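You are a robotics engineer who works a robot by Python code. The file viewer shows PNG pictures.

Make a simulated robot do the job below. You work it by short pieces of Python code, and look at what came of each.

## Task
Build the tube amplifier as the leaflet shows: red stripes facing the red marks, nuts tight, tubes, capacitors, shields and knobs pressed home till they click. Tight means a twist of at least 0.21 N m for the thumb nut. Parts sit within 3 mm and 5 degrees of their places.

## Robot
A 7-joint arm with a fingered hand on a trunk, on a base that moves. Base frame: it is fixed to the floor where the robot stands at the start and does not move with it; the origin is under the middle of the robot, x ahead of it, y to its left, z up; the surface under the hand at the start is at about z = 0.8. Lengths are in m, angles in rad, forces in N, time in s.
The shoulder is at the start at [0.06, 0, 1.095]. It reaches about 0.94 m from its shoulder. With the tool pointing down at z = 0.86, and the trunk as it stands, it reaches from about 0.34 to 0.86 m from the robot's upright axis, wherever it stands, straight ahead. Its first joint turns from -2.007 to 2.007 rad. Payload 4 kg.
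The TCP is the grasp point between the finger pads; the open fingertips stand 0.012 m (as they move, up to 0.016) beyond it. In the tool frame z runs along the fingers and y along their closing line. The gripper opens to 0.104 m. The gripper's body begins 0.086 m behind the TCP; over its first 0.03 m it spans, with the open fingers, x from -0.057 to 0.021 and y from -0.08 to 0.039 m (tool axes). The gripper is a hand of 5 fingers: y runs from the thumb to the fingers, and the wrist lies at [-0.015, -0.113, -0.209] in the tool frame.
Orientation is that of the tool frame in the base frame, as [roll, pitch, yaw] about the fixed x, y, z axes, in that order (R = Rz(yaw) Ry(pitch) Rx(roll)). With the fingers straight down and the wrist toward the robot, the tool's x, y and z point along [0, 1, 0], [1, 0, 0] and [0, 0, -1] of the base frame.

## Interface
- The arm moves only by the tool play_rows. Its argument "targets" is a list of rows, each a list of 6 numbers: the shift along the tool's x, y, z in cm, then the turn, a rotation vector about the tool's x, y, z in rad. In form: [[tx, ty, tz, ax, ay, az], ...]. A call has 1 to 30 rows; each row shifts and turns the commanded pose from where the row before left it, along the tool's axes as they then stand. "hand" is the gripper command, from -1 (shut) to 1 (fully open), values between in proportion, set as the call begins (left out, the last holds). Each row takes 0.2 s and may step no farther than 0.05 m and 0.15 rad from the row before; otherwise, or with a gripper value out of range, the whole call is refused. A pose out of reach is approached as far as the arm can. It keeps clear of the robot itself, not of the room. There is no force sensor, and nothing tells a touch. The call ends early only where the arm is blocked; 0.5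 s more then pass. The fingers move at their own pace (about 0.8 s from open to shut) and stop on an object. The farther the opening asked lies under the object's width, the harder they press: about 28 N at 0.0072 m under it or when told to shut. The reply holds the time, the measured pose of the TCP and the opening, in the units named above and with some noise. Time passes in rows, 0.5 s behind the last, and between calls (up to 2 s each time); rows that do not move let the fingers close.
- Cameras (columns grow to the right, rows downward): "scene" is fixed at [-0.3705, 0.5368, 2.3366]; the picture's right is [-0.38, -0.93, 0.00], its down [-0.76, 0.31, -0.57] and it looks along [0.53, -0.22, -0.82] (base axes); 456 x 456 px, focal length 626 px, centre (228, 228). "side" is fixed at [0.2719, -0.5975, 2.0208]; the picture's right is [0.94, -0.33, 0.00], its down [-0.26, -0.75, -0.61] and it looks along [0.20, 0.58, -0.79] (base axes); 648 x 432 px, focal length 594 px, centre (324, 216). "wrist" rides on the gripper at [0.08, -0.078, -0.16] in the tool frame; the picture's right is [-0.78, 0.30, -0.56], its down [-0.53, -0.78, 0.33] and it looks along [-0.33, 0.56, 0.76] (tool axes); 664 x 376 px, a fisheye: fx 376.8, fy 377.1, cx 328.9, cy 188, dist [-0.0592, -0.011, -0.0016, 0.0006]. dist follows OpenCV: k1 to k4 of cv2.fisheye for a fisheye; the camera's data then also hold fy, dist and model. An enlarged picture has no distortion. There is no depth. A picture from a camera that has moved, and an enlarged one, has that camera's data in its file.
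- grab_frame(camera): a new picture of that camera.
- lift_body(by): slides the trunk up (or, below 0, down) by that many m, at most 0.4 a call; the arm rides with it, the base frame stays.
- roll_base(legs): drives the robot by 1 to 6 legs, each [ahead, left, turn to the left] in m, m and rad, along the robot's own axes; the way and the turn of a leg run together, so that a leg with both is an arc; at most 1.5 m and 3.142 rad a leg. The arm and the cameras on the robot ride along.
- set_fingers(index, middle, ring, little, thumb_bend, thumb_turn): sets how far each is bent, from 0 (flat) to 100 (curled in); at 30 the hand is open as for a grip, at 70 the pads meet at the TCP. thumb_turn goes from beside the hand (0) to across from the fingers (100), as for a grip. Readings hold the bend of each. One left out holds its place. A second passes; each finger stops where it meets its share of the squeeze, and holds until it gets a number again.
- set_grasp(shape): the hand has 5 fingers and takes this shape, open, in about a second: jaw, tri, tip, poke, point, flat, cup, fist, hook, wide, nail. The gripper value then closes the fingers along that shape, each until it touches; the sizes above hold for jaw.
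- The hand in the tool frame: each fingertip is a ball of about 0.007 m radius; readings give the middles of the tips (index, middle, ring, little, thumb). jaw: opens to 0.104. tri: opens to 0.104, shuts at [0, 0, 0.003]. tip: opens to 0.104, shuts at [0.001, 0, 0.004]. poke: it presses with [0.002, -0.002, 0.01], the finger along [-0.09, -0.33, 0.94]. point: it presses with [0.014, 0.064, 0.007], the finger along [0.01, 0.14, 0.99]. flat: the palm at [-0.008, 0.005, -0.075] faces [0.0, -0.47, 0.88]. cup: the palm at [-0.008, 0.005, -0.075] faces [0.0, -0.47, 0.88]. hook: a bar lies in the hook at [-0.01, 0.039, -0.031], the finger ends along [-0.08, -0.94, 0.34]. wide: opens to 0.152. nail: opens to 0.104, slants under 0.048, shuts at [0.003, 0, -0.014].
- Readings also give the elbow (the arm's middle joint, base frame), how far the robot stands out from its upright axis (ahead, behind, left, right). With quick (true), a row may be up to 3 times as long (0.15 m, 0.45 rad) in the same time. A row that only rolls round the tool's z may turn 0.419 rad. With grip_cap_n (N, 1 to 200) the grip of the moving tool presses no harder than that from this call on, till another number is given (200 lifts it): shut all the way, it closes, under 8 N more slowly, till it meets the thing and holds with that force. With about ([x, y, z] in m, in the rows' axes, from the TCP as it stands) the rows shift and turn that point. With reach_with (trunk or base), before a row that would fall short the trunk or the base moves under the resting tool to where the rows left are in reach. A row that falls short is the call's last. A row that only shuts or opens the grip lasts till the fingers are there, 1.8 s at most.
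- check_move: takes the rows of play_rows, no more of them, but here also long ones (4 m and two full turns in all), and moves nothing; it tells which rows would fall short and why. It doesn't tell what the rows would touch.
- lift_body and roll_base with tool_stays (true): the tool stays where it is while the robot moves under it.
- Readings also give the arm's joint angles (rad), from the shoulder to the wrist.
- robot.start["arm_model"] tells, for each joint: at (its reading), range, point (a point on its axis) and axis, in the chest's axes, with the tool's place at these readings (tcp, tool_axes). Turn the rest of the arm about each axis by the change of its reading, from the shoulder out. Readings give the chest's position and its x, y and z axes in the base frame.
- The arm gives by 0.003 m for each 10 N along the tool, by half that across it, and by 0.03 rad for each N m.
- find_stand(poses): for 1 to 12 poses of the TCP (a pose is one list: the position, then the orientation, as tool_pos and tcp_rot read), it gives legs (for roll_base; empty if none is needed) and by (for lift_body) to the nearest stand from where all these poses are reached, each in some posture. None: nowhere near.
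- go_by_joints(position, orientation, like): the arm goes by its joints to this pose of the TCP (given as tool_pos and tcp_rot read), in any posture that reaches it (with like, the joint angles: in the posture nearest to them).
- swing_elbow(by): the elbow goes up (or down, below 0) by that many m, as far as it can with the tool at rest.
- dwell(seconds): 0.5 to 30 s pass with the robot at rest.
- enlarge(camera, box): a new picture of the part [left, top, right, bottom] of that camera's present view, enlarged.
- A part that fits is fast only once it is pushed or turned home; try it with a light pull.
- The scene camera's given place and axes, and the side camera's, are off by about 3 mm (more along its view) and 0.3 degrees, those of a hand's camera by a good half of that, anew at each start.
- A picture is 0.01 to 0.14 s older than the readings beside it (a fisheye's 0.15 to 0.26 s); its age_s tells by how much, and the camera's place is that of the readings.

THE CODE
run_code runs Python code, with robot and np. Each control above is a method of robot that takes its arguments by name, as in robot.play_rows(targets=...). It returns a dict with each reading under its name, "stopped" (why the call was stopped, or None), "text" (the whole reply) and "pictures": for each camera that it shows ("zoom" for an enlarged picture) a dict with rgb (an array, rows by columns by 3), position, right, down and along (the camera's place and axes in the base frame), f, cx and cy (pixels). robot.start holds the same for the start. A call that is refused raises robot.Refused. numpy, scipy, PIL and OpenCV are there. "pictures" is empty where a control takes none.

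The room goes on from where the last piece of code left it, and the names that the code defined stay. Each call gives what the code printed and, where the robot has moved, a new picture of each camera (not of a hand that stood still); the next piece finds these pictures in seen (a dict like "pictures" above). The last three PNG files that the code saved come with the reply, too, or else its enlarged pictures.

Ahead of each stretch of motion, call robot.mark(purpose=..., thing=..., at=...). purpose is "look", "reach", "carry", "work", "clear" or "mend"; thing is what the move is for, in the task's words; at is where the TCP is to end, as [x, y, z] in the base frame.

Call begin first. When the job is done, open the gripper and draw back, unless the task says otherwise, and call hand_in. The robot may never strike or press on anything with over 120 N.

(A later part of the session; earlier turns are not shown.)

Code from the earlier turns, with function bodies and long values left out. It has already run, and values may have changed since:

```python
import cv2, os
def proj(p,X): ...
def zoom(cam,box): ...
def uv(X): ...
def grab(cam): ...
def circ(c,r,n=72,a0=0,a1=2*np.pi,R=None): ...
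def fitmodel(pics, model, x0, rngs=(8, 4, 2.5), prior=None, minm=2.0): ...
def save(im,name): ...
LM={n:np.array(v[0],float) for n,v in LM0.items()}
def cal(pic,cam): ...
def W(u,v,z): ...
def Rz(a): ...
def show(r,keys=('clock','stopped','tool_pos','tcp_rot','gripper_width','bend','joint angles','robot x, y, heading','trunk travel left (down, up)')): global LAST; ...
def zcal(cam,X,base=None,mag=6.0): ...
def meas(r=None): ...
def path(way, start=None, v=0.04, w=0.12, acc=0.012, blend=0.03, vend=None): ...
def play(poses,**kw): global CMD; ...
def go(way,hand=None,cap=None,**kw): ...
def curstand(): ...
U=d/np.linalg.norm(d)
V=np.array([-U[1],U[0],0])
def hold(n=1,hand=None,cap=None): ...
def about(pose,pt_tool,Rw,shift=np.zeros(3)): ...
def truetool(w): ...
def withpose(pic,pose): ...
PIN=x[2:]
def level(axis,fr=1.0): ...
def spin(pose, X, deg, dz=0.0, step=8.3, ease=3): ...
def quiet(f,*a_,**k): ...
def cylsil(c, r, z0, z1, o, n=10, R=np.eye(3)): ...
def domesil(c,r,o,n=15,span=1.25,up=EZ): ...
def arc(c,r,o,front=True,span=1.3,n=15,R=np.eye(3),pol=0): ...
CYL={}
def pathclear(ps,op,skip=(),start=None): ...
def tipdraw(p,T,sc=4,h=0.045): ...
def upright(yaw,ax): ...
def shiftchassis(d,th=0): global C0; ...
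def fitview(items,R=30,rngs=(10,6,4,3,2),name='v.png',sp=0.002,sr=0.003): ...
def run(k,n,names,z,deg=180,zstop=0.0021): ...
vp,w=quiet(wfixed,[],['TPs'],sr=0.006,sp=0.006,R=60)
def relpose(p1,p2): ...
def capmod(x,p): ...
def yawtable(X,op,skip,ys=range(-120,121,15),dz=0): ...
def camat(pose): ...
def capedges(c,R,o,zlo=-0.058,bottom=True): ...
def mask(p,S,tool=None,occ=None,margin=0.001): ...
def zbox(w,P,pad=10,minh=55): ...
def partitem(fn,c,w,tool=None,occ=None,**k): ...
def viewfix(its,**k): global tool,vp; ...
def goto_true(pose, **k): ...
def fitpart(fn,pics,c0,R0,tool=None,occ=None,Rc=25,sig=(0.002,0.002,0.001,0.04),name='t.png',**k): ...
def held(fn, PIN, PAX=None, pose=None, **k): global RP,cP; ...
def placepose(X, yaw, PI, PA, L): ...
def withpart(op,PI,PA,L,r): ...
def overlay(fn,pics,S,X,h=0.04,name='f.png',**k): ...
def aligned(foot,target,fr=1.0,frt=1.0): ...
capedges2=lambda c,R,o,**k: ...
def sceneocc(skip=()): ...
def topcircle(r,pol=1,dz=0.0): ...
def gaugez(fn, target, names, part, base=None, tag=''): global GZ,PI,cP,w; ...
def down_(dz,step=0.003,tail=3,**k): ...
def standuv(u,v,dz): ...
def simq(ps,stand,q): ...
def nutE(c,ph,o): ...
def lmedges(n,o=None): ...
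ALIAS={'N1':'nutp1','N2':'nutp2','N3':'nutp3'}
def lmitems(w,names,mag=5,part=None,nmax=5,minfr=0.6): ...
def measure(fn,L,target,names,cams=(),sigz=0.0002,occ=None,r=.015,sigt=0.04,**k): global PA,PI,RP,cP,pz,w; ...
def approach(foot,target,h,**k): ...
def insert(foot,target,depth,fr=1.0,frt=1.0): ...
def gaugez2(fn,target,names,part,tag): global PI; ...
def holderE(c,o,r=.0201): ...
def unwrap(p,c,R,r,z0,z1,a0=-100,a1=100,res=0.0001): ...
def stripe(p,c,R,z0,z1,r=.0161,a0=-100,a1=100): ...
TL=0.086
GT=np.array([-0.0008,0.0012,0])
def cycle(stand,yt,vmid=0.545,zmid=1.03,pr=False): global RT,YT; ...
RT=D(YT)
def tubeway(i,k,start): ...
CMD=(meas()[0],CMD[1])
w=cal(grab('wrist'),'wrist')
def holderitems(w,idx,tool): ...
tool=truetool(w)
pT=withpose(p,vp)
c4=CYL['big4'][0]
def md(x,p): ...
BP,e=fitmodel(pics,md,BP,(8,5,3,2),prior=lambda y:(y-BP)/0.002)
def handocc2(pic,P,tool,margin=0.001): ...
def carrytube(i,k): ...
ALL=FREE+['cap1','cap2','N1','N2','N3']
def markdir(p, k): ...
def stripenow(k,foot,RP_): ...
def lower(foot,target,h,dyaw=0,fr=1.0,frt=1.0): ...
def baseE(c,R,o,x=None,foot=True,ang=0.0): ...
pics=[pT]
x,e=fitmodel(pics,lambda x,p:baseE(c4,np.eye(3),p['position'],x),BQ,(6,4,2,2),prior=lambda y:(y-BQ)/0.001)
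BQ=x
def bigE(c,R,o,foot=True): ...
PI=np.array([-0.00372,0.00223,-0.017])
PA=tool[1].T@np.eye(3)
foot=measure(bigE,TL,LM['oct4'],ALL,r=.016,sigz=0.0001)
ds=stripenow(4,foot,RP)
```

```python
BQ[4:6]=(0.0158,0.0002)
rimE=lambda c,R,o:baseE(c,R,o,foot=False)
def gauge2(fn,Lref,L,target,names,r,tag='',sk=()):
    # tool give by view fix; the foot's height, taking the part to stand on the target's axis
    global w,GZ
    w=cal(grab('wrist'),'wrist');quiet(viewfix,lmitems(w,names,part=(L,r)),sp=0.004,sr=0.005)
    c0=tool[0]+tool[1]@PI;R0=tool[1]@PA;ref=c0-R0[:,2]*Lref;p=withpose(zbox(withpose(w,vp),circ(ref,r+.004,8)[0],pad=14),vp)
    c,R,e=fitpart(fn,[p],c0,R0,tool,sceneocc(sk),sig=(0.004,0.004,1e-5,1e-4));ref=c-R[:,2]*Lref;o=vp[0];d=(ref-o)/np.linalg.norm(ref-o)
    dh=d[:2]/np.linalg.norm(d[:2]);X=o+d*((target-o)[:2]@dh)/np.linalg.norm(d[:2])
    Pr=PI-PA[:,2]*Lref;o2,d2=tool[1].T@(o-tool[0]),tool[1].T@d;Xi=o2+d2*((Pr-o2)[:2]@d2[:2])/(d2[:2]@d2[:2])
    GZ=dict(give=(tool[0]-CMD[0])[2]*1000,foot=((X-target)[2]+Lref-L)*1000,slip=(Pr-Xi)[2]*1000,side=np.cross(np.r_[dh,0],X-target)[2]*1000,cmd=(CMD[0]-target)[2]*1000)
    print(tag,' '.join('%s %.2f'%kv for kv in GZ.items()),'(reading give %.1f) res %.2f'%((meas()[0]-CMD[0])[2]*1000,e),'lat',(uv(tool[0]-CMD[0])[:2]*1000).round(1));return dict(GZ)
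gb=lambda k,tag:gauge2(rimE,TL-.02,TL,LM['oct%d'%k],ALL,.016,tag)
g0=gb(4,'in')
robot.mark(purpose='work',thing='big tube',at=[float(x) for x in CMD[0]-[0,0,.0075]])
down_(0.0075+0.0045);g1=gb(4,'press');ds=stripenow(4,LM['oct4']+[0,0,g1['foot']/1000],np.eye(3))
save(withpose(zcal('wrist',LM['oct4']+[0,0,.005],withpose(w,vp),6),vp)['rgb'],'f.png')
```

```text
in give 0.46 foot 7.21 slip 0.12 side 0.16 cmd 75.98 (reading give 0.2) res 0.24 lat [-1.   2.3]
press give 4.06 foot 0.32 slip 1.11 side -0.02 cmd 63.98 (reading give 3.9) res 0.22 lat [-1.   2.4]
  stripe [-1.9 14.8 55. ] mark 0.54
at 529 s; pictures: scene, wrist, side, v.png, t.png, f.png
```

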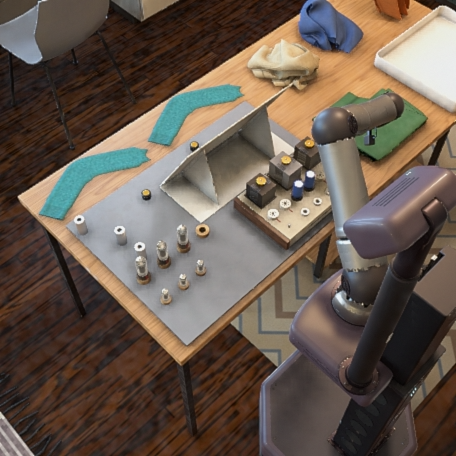

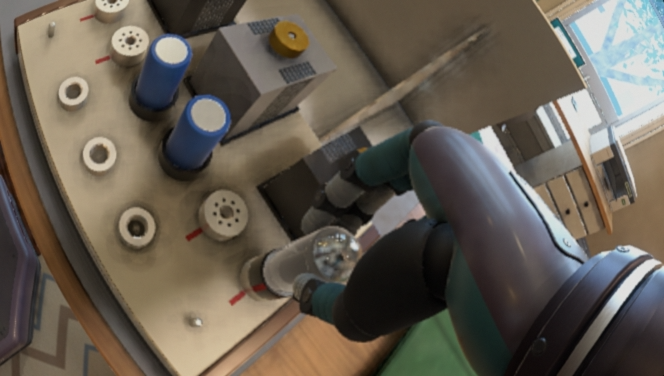

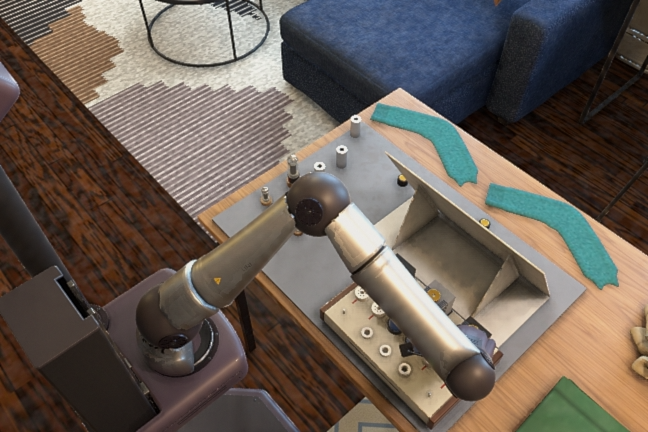

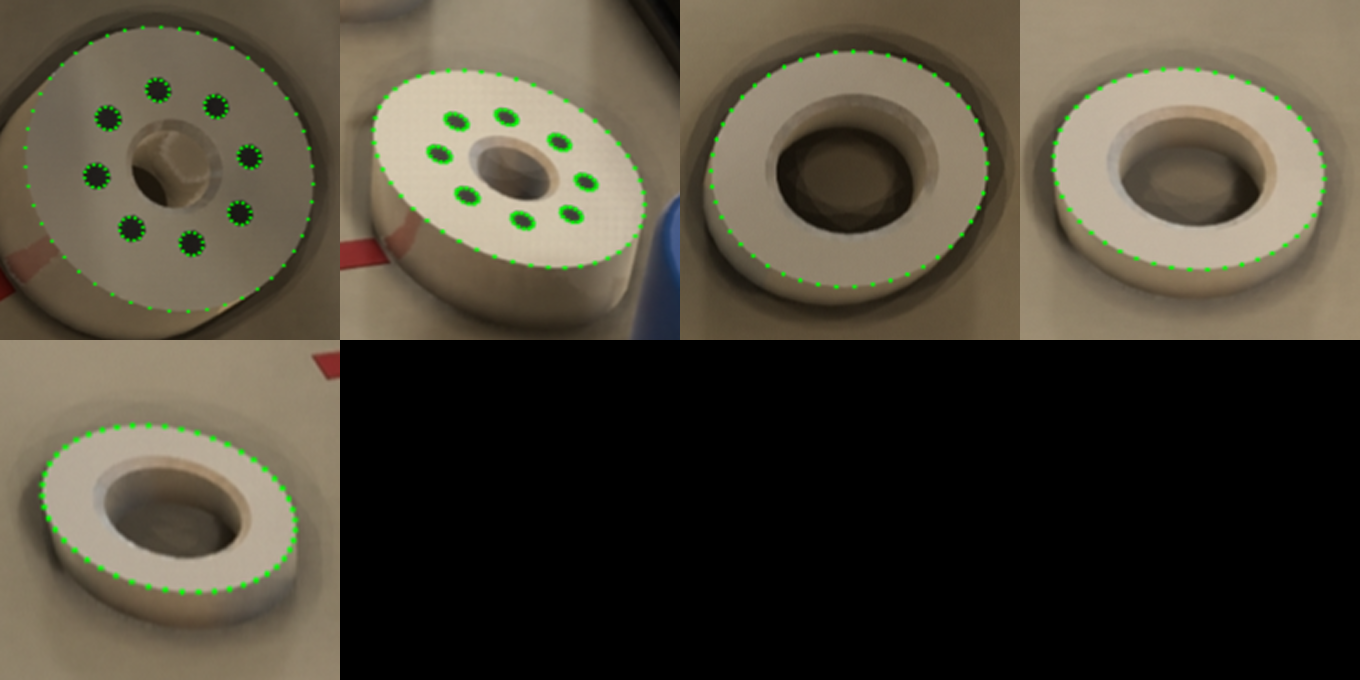

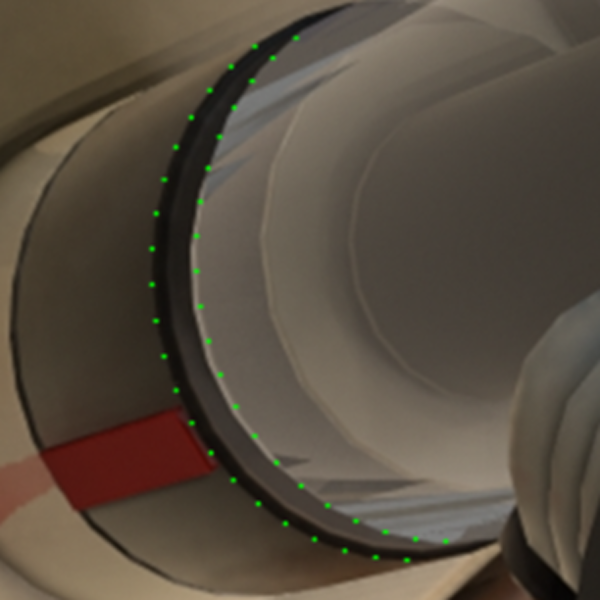

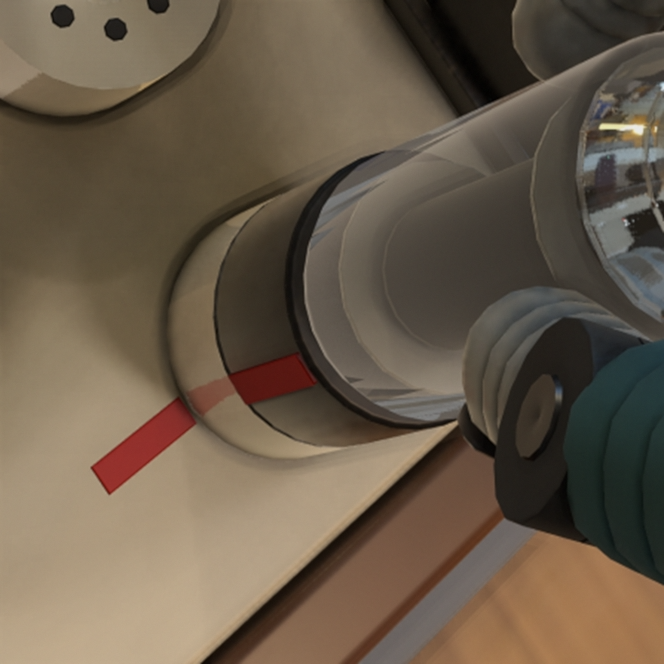

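```python
X=tool[0]+tool[1]@PI+(CMD[0]-tool[0]);ps=spin(CMD,X,1.6,dz=-0.0035,step=1,ease=1);quiet(play,ps+[ps[-1]]*3)
g2=gb(4,'press');ds=stripenow(4,LM['oct4']+[0,0,g2['foot']/1000],np.eye(3))
up=(g2['give']-g0['give']+g2['slip']-g0['slip']+2.0)/1000
down_(-up,step=0.005);g3=gb(4,'pull');ds=stripenow(4,LM['oct4']+[0,0,g3['foot']/1000],np.eye(3))
```

```text
press give 6.95 foot 0.19 slip 1.21 side 0.04 cmd 60.48 (reading give 7.6) res 0.30 lat [-0.9  2.3]
  stripe [-1.6 14.8 56.5] mark 0.83
pull give -1.29 foot 0.47 slip 0.48 side -0.02 cmd 70.05 (reading give 0.2) res 0.20 lat [-0.7  2.4]
  stripe [-1.6 14.8 55.8] mark 1.04
at 531 s; pictures: scene, wrist, side, v.png, t.png
```

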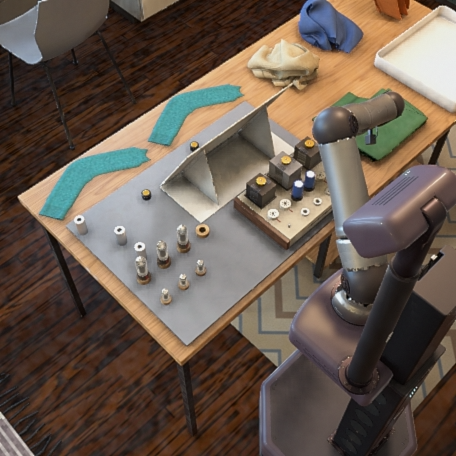

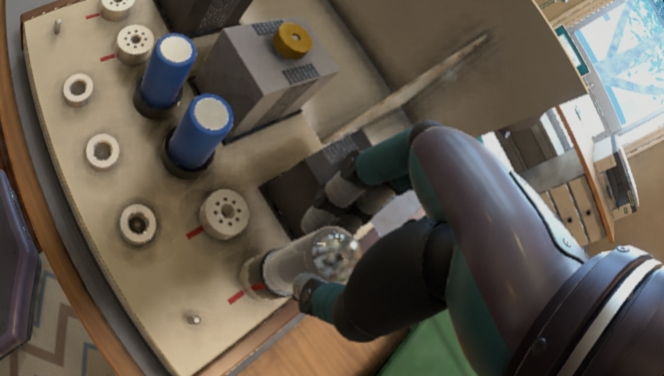

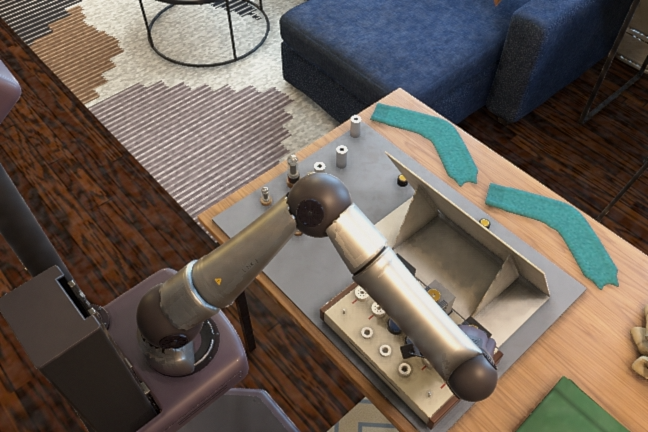

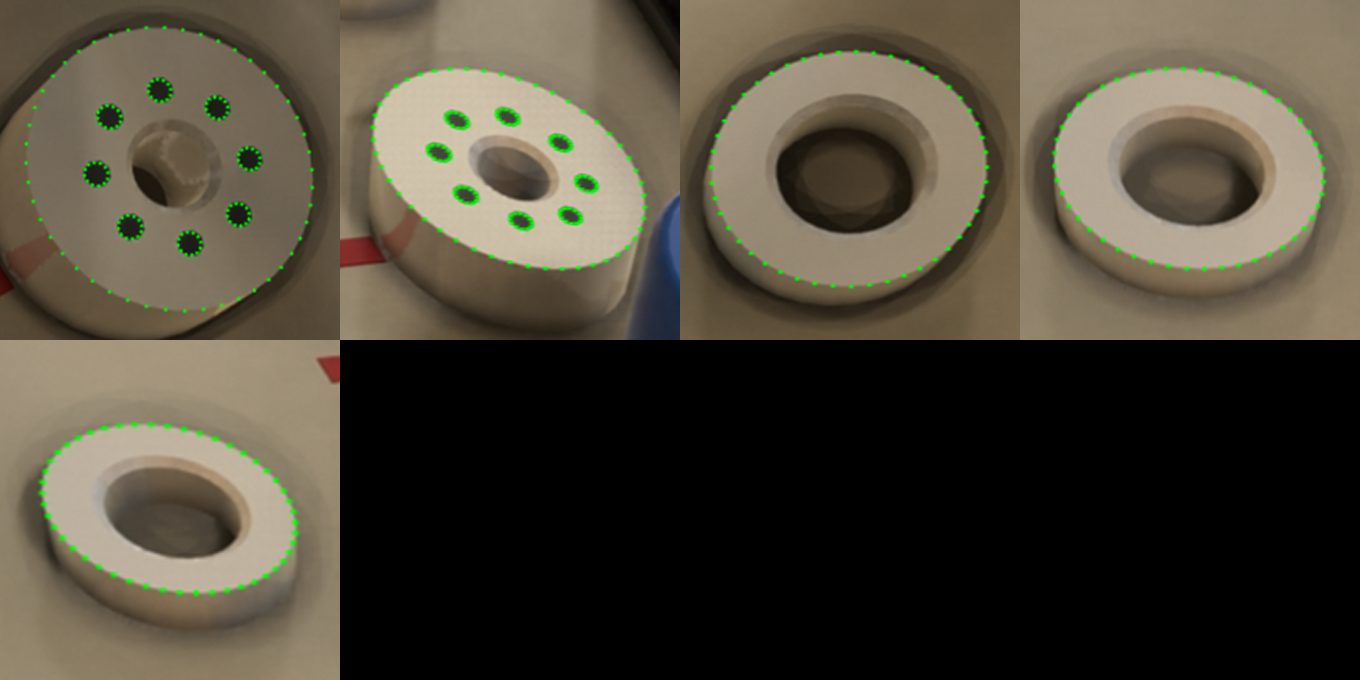

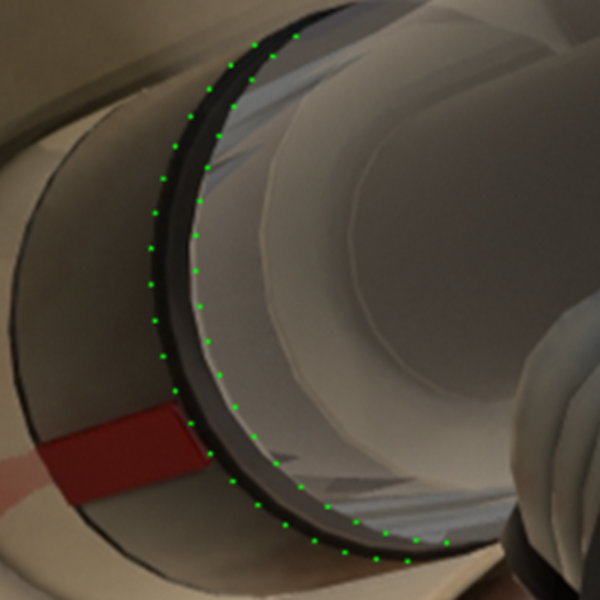

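```python
def letgo(op,thing,back=0.002):
    robot.mark(purpose='clear',thing=thing,at=[float(x) for x in CMD[0]+[0,0,.04]])
    p,R=CMD;return quiet(play,[(p-[0,0,back],R)]*2,hand=2*op/0.104-1)
def fetchtube(i,prev):
    global PI,PA,w,tool
    top=CYL['big%d'%i][0];G=top-[0,0,.017]-RT@GT;u=uv(top)[0];sp=uv(CMD[0]);Gc=G-W(0.001,0.0045,0.0015)
    A=[(CMD[0]+[0,0,0.04],CMD[1],0.025),(W((sp[0]+u)/2+0.03,0.57,0.995),RT),(Gc+W(0.004,-0.010,0.062),RT),(Gc+[0,0,0.029],RT,0.02)]
    psA=path(A,v=0.038,w=0.11,acc=0.008,blend=0.035);pc=pathclear(psA,0.045,(prev,));pc2=pathclear(psA[3:],0.045,start=psA[2]);q,m=simq(psA,curstand(),np.array(LAST['joint angles']));print(pc,pc2[:1],{k:round(float(x),2) for k,x in m.items()},q.round(2))
    assert pc[0][0]>7 and pc2[0][0]>3 and m['err']<1 and m['mg']>0.15
    robot.mark(purpose='reach',thing='big tube',at=[float(x) for x in G])
    r=play(psA+[psA[-1]]*3)
    w=cal(grab('wrist'),'wrist');tool=truetool(w)
    viewfix(holderitems(w,[j for j in(1,2,3,4) if abs(j-i)<3],tool)+lmitems(w,['shield1','shield2','shield3','knobL'],nmax=2)+[partitem(bigE,top,w,tool,foot=False)])
    assert np.linalg.norm(tool[0]-G-[0,0,.029])<0.006
    T=goto_true((G,RT));r=quiet(go,[(T[0]+[0,0,0.016],T[1]),T],v=0.012,acc=0.006,blend=0.008)
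    r=hold(3,hand=-0.66);print(r['fingertips'])
    PI,PA=held(bigE,GT+[0,0,-0.017],sig=(0.002,0.002,0.0001,0.04),foot=False)
    assert 0.018<r['gripper_width']<0.029 and np.abs(PA[:2,2]).max()<0.07
CYL['o4']=(LM['oct4']+[0,0,TL],.0155,.015);ALL.remove('oct4')
GT=np.array([-0.0015,0.0015,0]);OFF=W(-0.0005,0.002,0.0003)
letgo(0.045,'big tube');fetchtube(3,'o4');r=carrytube(3,3)
foot=measure(bigE,TL,LM['oct3'],ALL,r=.016,sigz=0.0001);ds=stripenow(3,foot,RP)
```

```text
[(10.0, 'big3', 'middle', 19), (20.0, 'T2s', 'middle', 0), (37.3, 'nutp2', 'middle', 6), (43.4, 'nutp3', 'middle', 2)] [(10.0, 'big3', 'middle', 16)] {'err': 0.01, 'clr': 0.13, 'j6': 0.49, 'dq': 0.11, 'mg': 0.6} [-0.73  0.64 -0.66  1.85  1.47  0.49 -1.47]
clock: 537.5 | stopped: None | gripper_width: 0.0456 | bend: [52.0, 53.0, 95.0, 96.0, 52.0, 100.0] | joint angles: [-0.696, 0.632, -0.679, 1.869, 1.51, 0.529, -1.534]
  uvz [-0.0306  0.658   0.9252] err mm [4.4 0.6 2.7] mrad [ 5.7 -3.5 -1.7] rows 23
  view fix mm [2.7 0.4 0.6] mrad [0.3 0.1 0.7] res 0.16
  tool vs cmd uvz [0.7 5.6 3.2] mrad [ 3.2 -4.4 -3.4]  reading vs cmd [1.1 4.3 2.7]
clock: 540.5 | stopped: None | gripper_width: 0.0239 | bend: [64.0, 61.0, 100.0, 100.0, 60.0, 100.0] | joint angles: [-0.656, 0.689, -0.621, 1.88, 1.66, 0.511, -1.681]
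  uvz [-0.0313  0.6549  0.8949] err mm [2.  0.8 3.1] mrad [  5.5 -10.3  -5.1] rows 3
[[0.0089, 0.0157, 0.0031], [-0.0088, 0.019, 0.0049], [-0.0245, -0.0054, -0.0632], [-0.0363, -0.0073, -0.0698], [0.0009, -0.0191, 0.0016]]
  in tool [ -3.46   1.4  -17.01] axis in tool deg [-0.46  0.44] res 0.22
[(19.0, 'cap2', 'spigot', 17), (19.2, 'o4', 'part', 23), (19.5, 'cap1', 'spigot', 14), (29.6, 'big2', 'index', 0)] {'err': 0.07, 'clr': 0.13, 'j6': 0.48, 'dq': 0.13, 'mg': 0.48} [ 0.26  0.74 -0.91  1.69  1.31  1.33 -2.13]
clock: 546.8 | stopped: None | gripper_width: 0.0225 | bend: [64.0, 61.0, 100.0, 100.0, 60.0, 100.0] | joint angles: [0.314, 0.775, -0.888, 1.646, 1.311, 1.351, -2.133]
  uvz [0.4149 0.5323 0.9627] err mm [ 1.5  2.1 -0.1] mrad [-0.6 -0.6 -2.7] rows 27
  view fix mm [ 0.4 -0.4 -0.2] mrad [ 1.   3.5 -2.2] res 0.2
  tool vs cmd uvz [-0.8  1.8  0.3] mrad [ 0.7  2.8 -5.4]  reading vs cmd [-1.4  2.2 -0.1]
  foot rel target [-0.75 -0.65 21.05] top [ -0.12  -0.05 107.04] axis uv deg [0.42 0.4 ] in tool [ -3.6    1.43 -17.02] [-0.87  0.53] res 0.24
  stripe [-2.2 15.  60.9] mark -0.3
at 547 s; pictures: scene, wrist, side, v.png, t.png
```

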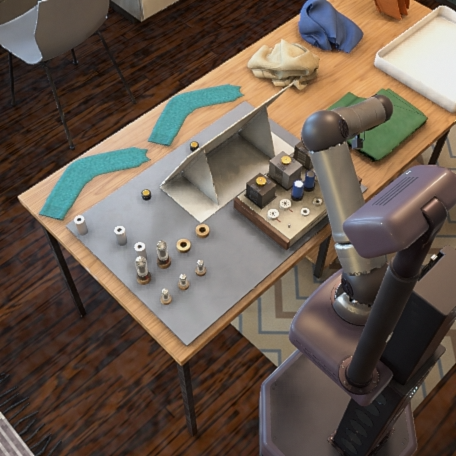

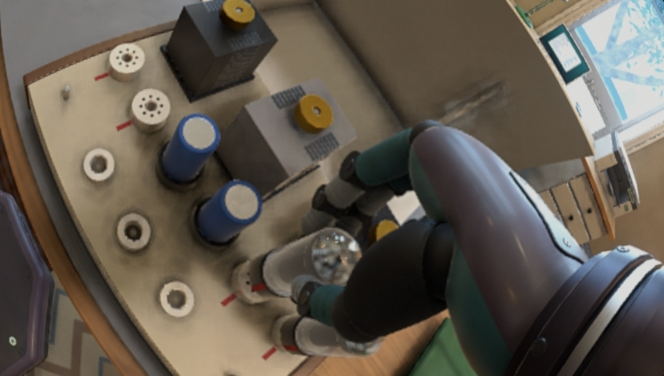

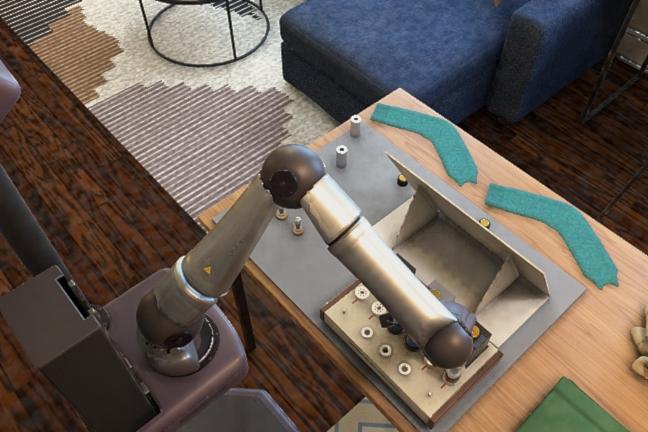

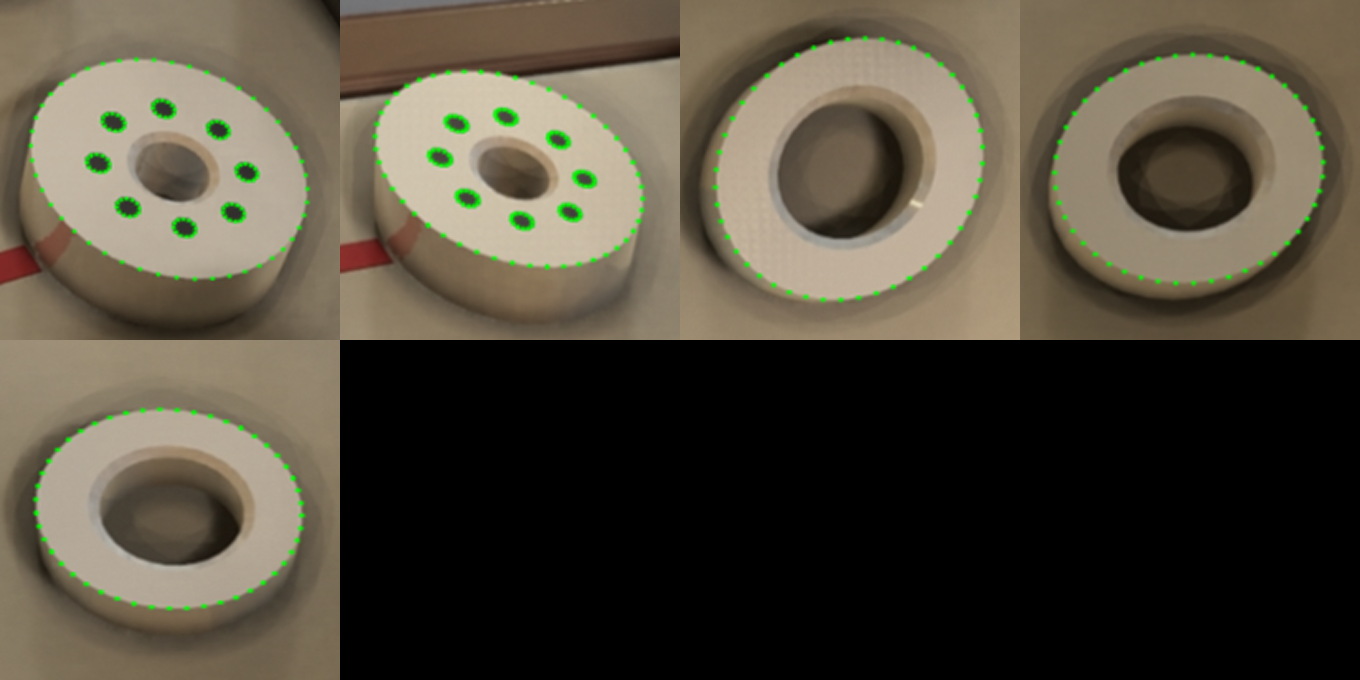

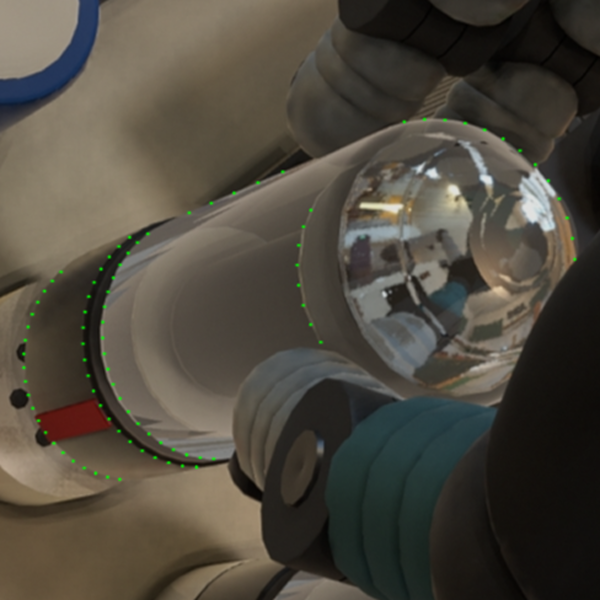

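```python
def seattube(k,foot,ds):
    global PI,PA
    S=LM['oct%d'%k];lower(foot,S,0.007,-ds)
    foot=measure(bigE,TL,S,ALL,r=.016,sigz=0.0001);ds=stripenow(k,foot,RP);g0=dict(give=(tool[0]-CMD[0])[2]*1000)
    assert np.linalg.norm((foot-S)[:2])<0.0012 and abs(foot[2]-S[2]-0.007)<0.0015 and abs(ds)<3.5
    robot.mark(purpose='work',thing='big tube',at=[float(x) for x in CMD[0]-[0,0,.007]])
    lower(foot,S,-0.0070,-ds*0.8 if abs(ds)>0.8 else 0,fr=0.5,frt=0.5);g1=gb(k,'press');stripenow(k,S+[0,0,g1['foot']/1000],np.eye(3))
    assert g1['foot']<1.0
    down_(-(g1['give']-g0['give']+1.1+2.0)/1000,step=0.005);g2=gb(k,'pull');save(withpose(zcal('wrist',S+[0,0,.005],withpose(w,vp),6),vp)['rgb'],'f.png')
    print('pull N',round((g0['give']-g2['give'])/0.3,1),'lift',round(g2['foot']-g1['foot'],2))
seattube(3,foot,ds)
```

```text
view fix mm [ 0.3  0.5 -0.5] mrad [ 1.4 -0.1 -1.1] res 0.21
  tool vs cmd uvz [-1.5  2.5  0.7] mrad [ 7.2 -2.4 -5.4]  reading vs cmd [-2.   0.8  1.3]
  foot rel target [-0.07  0.6   7.35] top [-0.73  1.16 93.35] axis uv deg [-0.44  0.38] in tool [ -3.82   2.02 -17.  ] [-0.68  1.55] res 0.35
  stripe [ 1.  15.  52.4] mark -0.09
press give 5.44 foot 0.05 slip 1.61 side -0.01 cmd 61.23 (reading give 5.1) res 0.32 lat [-1.1  2.4]
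  stripe [-0.6 14.8 58. ] mark 0.16
pull give -1.29 foot 0.10 slip 0.29 side -0.01 cmd 69.08 (reading give -0.9) res 0.26 lat [-0.8  2.7]
pull N 6.6 lift 0.05
at 553 s; pictures: scene, wrist, side, v.png, t.png, f.png
```

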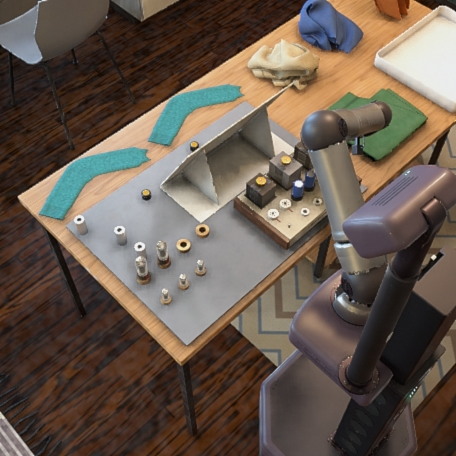

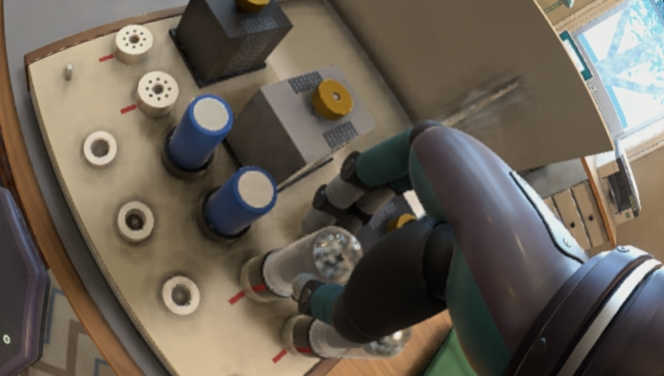

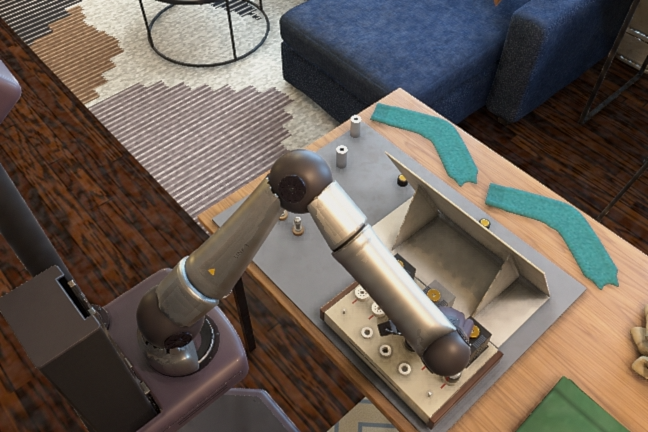

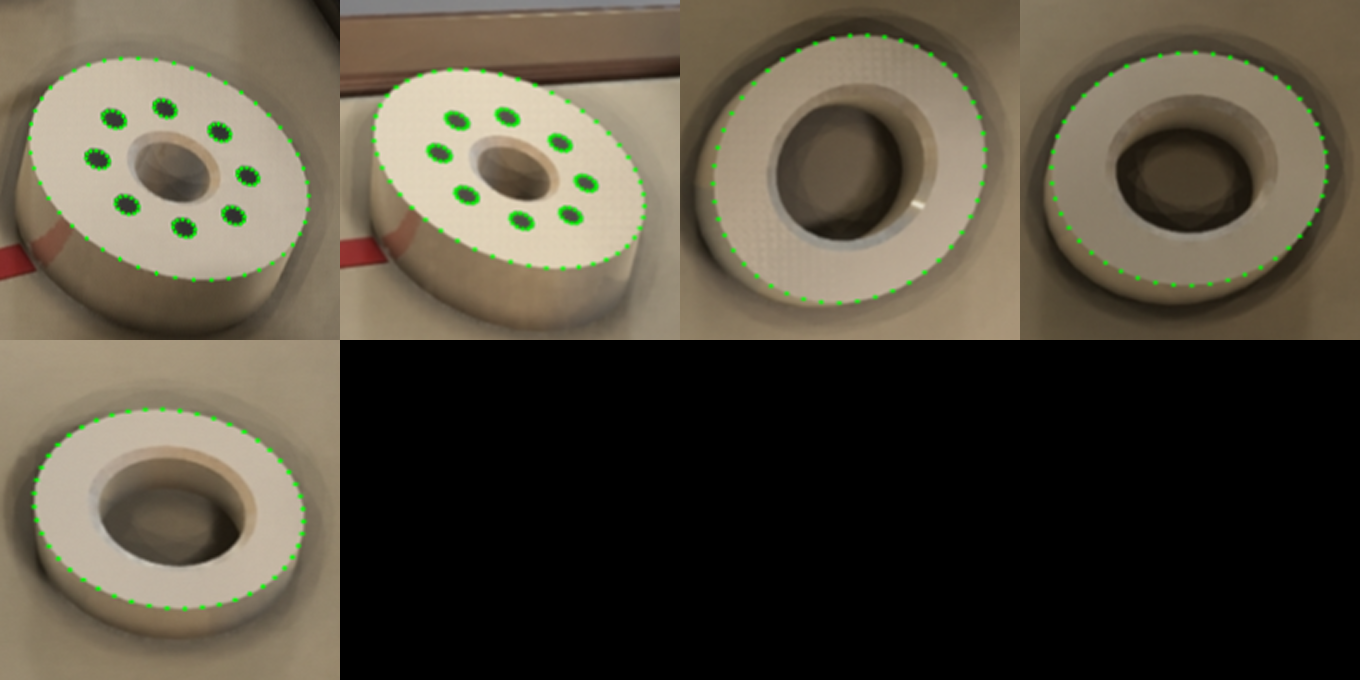

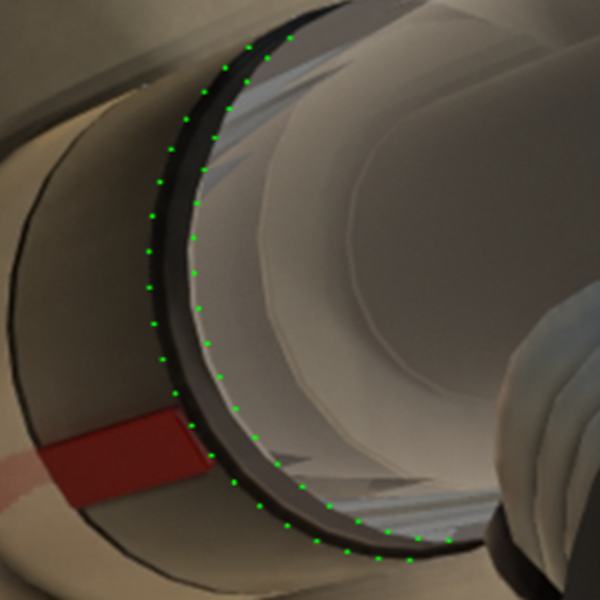

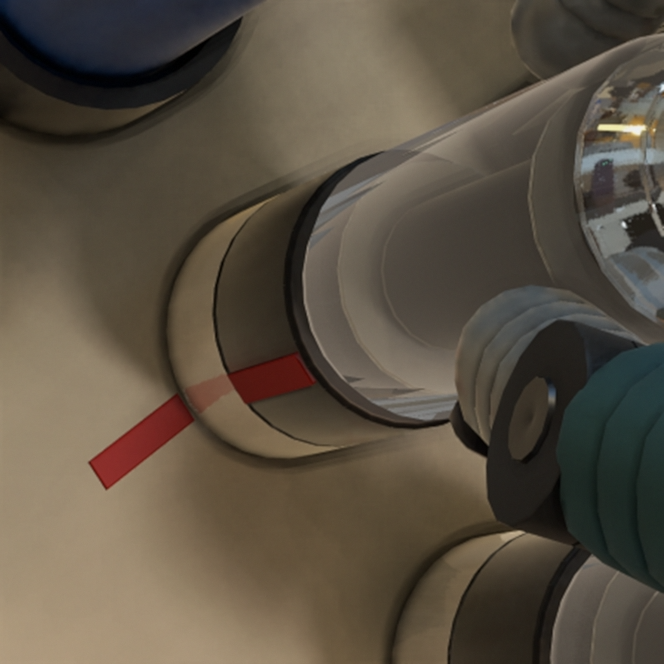

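```python
CYL['o3']=(LM['oct3']+[0,0,TL],.0155,.015);ALL.remove('oct3')
letgo(0.045,'big tube');fetchtube(2,'o3');r=carrytube(2,2)
foot=measure(bigE,TL,LM['oct2'],ALL,r=.016,sigz=0.0001);ds=stripenow(2,foot,RP)
```

```text
[(10.0, 'big2', 'middle', 20), (18.5, 'cap2', 'index', 0), (26.3, 'o4', 'thumb', 1), (37.8, 'nutp2', 'middle', 5)] [(10.0, 'big2', 'middle', 17)] {'err': 0.02, 'clr': 0.16, 'j6': 0.44, 'dq': 0.12, 'mg': 0.6} [-0.91  0.71 -0.71  1.78  1.41  0.44 -1.23]
clock: 558.7 | stopped: None | gripper_width: 0.0438 | bend: [52.0, 52.0, 95.0, 96.0, 54.0, 100.0] | joint angles: [-0.874, 0.682, -0.705, 1.794, 1.44, 0.457, -1.295]
  uvz [-0.1083  0.6578  0.9266] err mm [3.1 3.1 4.1] mrad [ 0.2 -5.4 -2.7] rows 24
  view fix mm [ 2.8 -0.1  0.6] mrad [ 0.4  0.4 -0.2] res 0.21
  tool vs cmd uvz [-1.1  6.7  3.7] mrad [ 2.3 -3.1 -4.8]  reading vs cmd [-1.7  4.   4.1]
clock: 562.4 | stopped: None | gripper_width: 0.0232 | bend: [63.0, 60.0, 100.0, 100.0, 61.0, 100.0] | joint angles: [-0.815, 0.726, -0.623, 1.813, 1.606, 0.424, -1.48]
  uvz [-0.105   0.655   0.8948] err mm [3.1 1.7 3.5] mrad [ 0.2 -6.6  1.5] rows 3
[[0.0083, 0.0173, 0.0027], [-0.0095, 0.0201, 0.0041], [-0.0253, -0.006, -0.0636], [-0.0354, -0.0075, -0.0684], [-0.0005, -0.0181, 0.0019]]
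  in tool [ -4.11   3.17 -17.  ] axis in tool deg [-0.5  0.6] res 0.27
[(19.7, 'cap1', 'part', 20), (30.5, 'T1s', 'part', 14), (30.8, 'big1', 'index', 0), (33.6, 'small3', 'spigot', 7)] {'err': 0.09, 'clr': 0.15, 'j6': 0.4, 'dq': 0.12, 'mg': 0.49} [-0.2   0.47 -0.97  2.08  1.32  1.02 -2.07]
clock: 568.5 | stopped: None | gripper_width: 0.0221 | bend: [63.0, 60.0, 100.0, 100.0, 62.0, 100.0] | joint angles: [-0.127, 0.51, -0.958, 2.047, 1.333, 1.068, -2.091]
  uvz [0.2587 0.5299 0.9634] err mm [0.8 2.3 0.6] mrad [ 0.3 -4.5 -3.7] rows 24
  view fix mm [ 0.4  1.1 -0.8] mrad [ 1.1 -0.9 -2.6] res 0.29
  tool vs cmd uvz [-1.2  3.1  0.1] mrad [ 0.3 -4.2 -5.5]  reading vs cmd [-1.8  1.6  0.6]
  foot rel target [-0.43  1.54 20.79] top [ -0.49   0.88 106.79] axis uv deg [-0.04 -0.44] in tool [ -4.23   2.98 -17.01] [-0.43  0.4 ] res 0.37
  stripe [-0.8 15.  61.5] mark -0.19
at 569 s; pictures: scene, wrist, side, v.png, t.png
```

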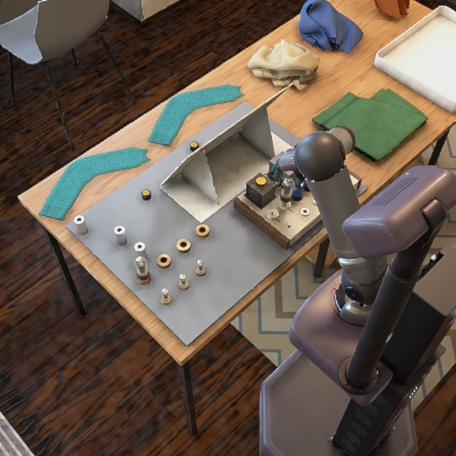

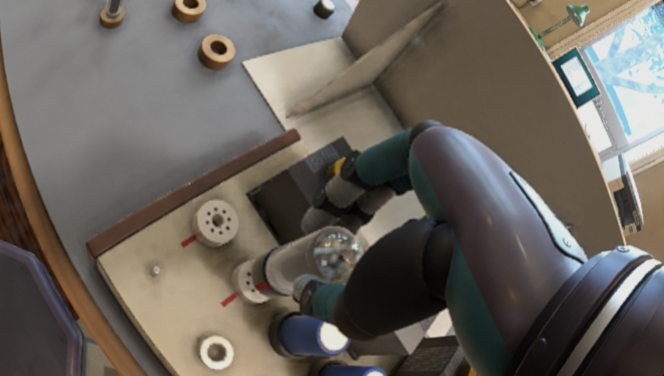

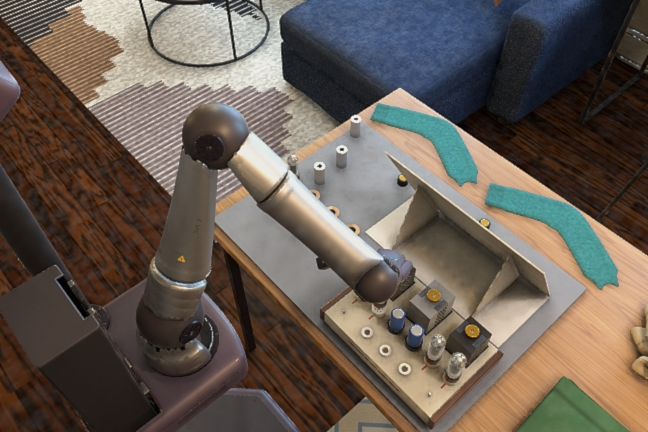

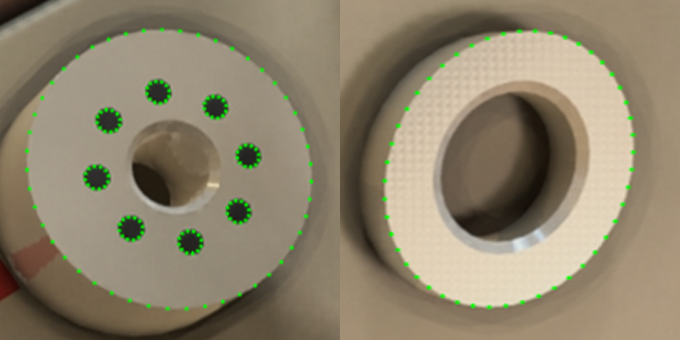

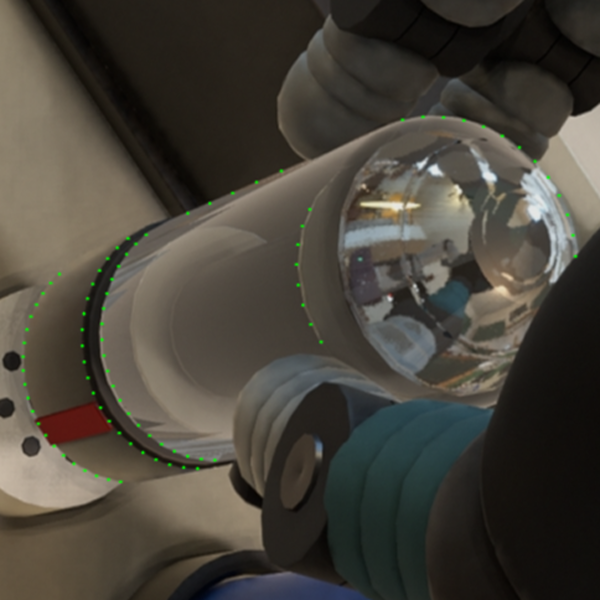

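```python
import inspect
print(foot, ds)
print(ALL)
print({k:np.round(uv(v),4) for k,v in LM.items()})
print({k:(np.round(uv(v[0]),4),v[1:]) for k,v in CYL.items()})
```

```text
[ 0.5953 -0.0415  0.8939] -0.5597003717706465
['oct1', 'oct2', 'nov1', 'nov2', 'nov3', 'cap1', 'cap2', 'N1', 'N2', 'N3']
{'shield1': array([-0.2056,  0.9111,  0.8692]), 'shield2': array([-0.1455,  0.8015,  0.8692]), 'shield3': array([-0.1402,  0.7174,  0.8692]), 'capL': array([-0.0183,  0.7576,  0.8696]), 'capR': array([0.3486, 0.9389, 0.8696]), 'knobL': array([0.0128, 0.8792, 0.8306]), 'knobR': array([0.2529, 0.9229, 0.8306]), 'nut1': array([-0.1127,  0.4976,  0.8245]), 'nut2': array([-0.0127,  0.4897,  0.8246]), 'T1': array([-0.1917,  0.4729,  0.8692]), 'T2': array([0.0774, 0.4905, 0.8693]), 'TP': array([-0.07  ,  0.8257,  0.8771]), 'oct1': array([0.2101, 0.5348, 0.8731]), 'oct2': array([0.2621, 0.5348, 0.8731]), 'oct3': array([0.4181, 0.5348, 0.8731]), 'oct4': array([0.4701, 0.5348, 0.8731]), 'nov1': array([0.2851, 0.4768, 0.8681]), 'nov2': array([0.3401, 0.4768, 0.8681]), 'nov3': array([0.3951, 0.4768, 0.8681]), 'nut3': array([0.0039, 0.7044, 0.8245]), 'TPold': array([-0.07  ,  0.8257,  0.8771]), 'TPs': array([0.3408, 0.6106, 0.927 ]), 'ring1': array([0.3141, 0.5348, 0.8731]), 'ring2': array([0.3661, 0.5348, 0.8731]), 'shaft1': array([0.2151, 0.4748, 0.8731]), 'shaft2': array([0.4651, 0.4748, 0.8731]), 'T2s': array([0.4454, 0.6107, 0.9191]), 'T1s': array([0.2357, 0.6107, 0.9193]), 'cap1': array([0.3141, 0.5348, 0.9194]), 'N1': array([0.2351, 0.6108, 0.9344]), 'N2': array([0.3401, 0.6108, 0.9424]), 'N3': array([0.4451, 0.6108, 0.9344]), 'cap2': array([0.3661, 0.5348, 0.9193])}
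{'big1': (array([-0.18  ,  0.6603,  0.912 ]), (0.0152, 0.015)), 'bh1': (array([-0.18  ,  0.6603,  0.826 ]), (0.0203, 0)), 'bh2': (array([-0.105 ,  0.6603,  0.826 ]), (0.0203, 0)), 'bh3': (array([-0.03  ,  0.6603,  0.826 ]), (0.0203, 0)), 'bh4': (array([0.045 , 0.6603, 0.826 ]), (0.0203, 0)), 'small1': (array([-0.18  ,  0.5653,  0.865 ]), (0.0102, 0.008)), 'sh1': (array([-0.18  ,  0.5653,  0.821 ]), (0.015, 0)), 'small2': (array([-0.12  ,  0.5653,  0.865 ]), (0.0102, 0.008)), 'sh2': (array([-0.12  ,  0.5653,  0.821 ]), (0.015, 0)), 'small3': (array([-0.06  ,  0.5653,  0.865 ]), (0.0102, 0.008)), 'sh3': (array([-0.06  ,  0.5653,  0.821 ]), (0.015, 0)), 'shield1': (array([-0.2056,  0.9111,  0.8692]), (0.0152, 0)), 'shield2': (array([-0.1455,  0.8015,  0.8692]), (0.0152, 0)), 'shield3': (array([-0.1402,  0.7174,  0.8692]), (0.0152, 0)), 'knobL': (array([0.0128, 0.8792, 0.8306]), (0.0152, 0)), 'knobR': (array([0.2529, 0.9229, 0.8306]), (0.0152, 0)), 'nutp1': (array([0.2349, 0.6104, 0.9345]), (0.014, 0)), 'nutp2': (array([0.3399, 0.6104, 0.9425]), (0.014, 0)), 'nutp3': (array([0.4449, 0.6104, 0.9345]), (0.014, 0)), 'cap1': (array([0.3141, 0.5348, 0.9194]), (0.015, 0)), 'cap2': (array([0.3661, 0.5348, 0.9194]), (0.015, 0)), 'o4': (array([0.4701, 0.5348, 0.9591]), (0.0155, 0.015)), 'o3': (array([0.4181, 0.5348, 0.9591]), (0.0155, 0.015))}
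at 569 s; pictures: none, as the robot has not moved
```

```python
w=cal(grab('wrist'),'wrist');save(w['rgb'],'w.png')
```

```text
at 569 s; pictures: w.png
```

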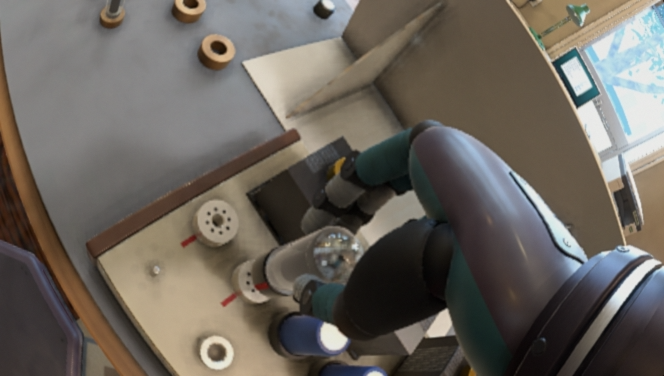

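```python
print(ALIAS, BP, BQ, PIN)
lmitems.__defaults__=(5,None,5,0.3)
foot=measure(bigE,TL,LM['oct2'],ALL,r=.016,sigz=0.0001);ds=stripenow(2,foot,RP)
save(zoom('wrist',[60,130,400,376])['rgb'],'z.png')
```

```text
{'N1': 'nutp1', 'N2': 'nutp2', 'N3': 'nutp3'} [ 0.0155  0.0723  0.0157  0.0203 -0.0005  0.0121  0.0644  0.0143  0.0204] [0.0154 0.0234 0.016  0.0189 0.0158 0.0002 0.0004 0.019  0.0021] [0.0087 0.0013 0.3927]
  view fix mm [ 0.4  1.1 -0.8] mrad [ 1.1 -0.8 -2.6] res 0.29
  tool vs cmd uvz [-1.2  3.1  0. ] mrad [ 0.2 -4.1 -5.5]  reading vs cmd [-1.8  1.6  0.6]
  foot rel target [-0.38  1.52 20.8 ] top [ -0.46   0.91 106.8 ] axis uv deg [-0.06 -0.4 ] in tool [ -4.27   2.99 -17.03] [-0.44  0.43] res 0.43
  stripe [-1.  15.  56.6] mark 0.08
at 569 s; pictures: v.png, t.png, z.png
```

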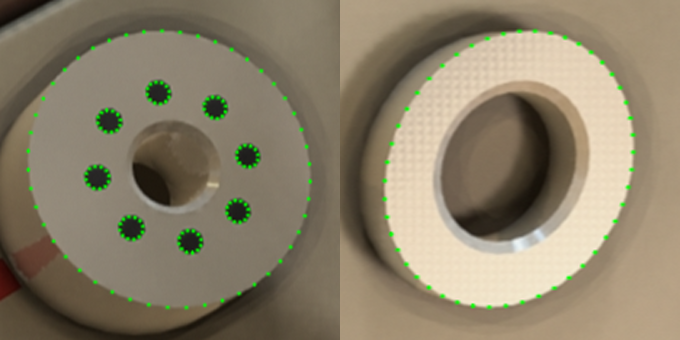

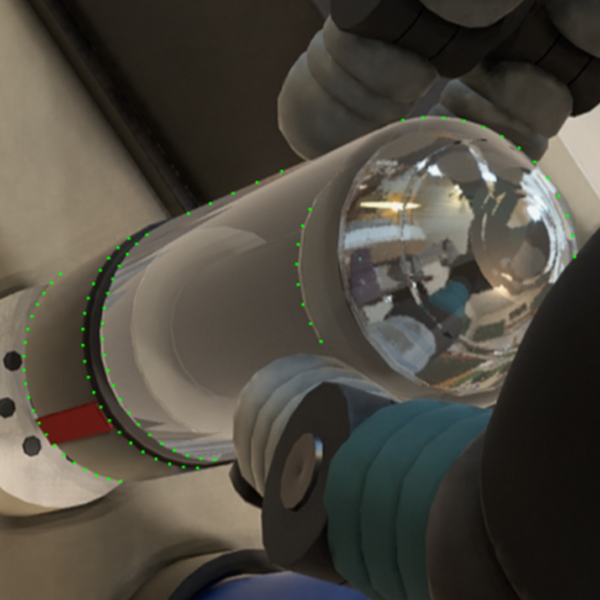

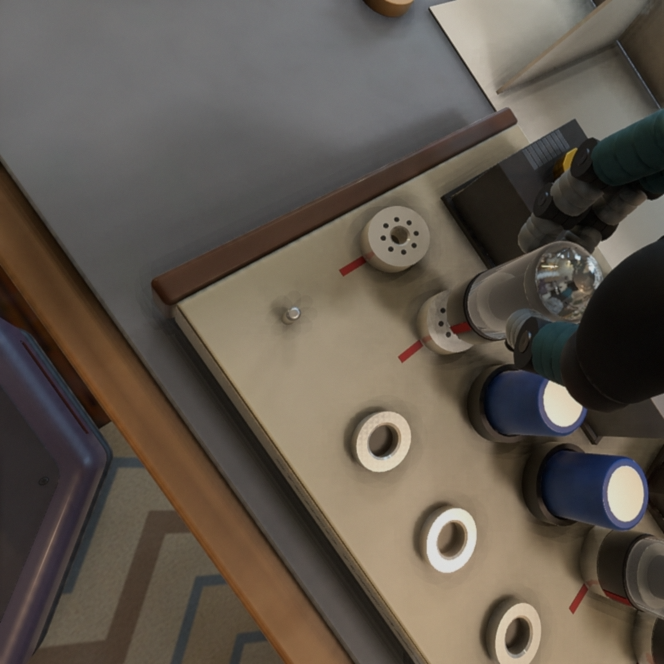

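```python
seattube(2,foot,ds)
```

```text
view fix mm [ 0.1  0.9 -0.5] mrad [ 0.2 -2.4 -2.1] res 0.32
  tool vs cmd uvz [-1.8  3.6  0.1] mrad [ 5.5 -4.4 -8. ]  reading vs cmd [-2.8  2.   1.5]
  foot rel target [-0.12  0.68  7.03] top [-0.79  0.52 93.02] axis uv deg [-0.45 -0.11] in tool [ -4.05   3.19 -17.02] [0.18 0.79] res 0.37
  stripe [-0.5 15.  53.7] mark -0.1
press give 3.92 foot -0.20 slip 0.62 side -0.03 cmd 61.86 (reading give 4.3) res 0.40 lat [-1.6  4.3]
  stripe [ 0.  15.  52.6] mark -0.0
pull give -1.54 foot 0.06 slip 0.04 side -0.06 cmd 68.80 (reading give -0.7) res 0.27 lat [-1.5  4.1]
pull N 5.4 lift 0.25
at 574 s; pictures: scene, wrist, side, v.png, t.png, f.png
```

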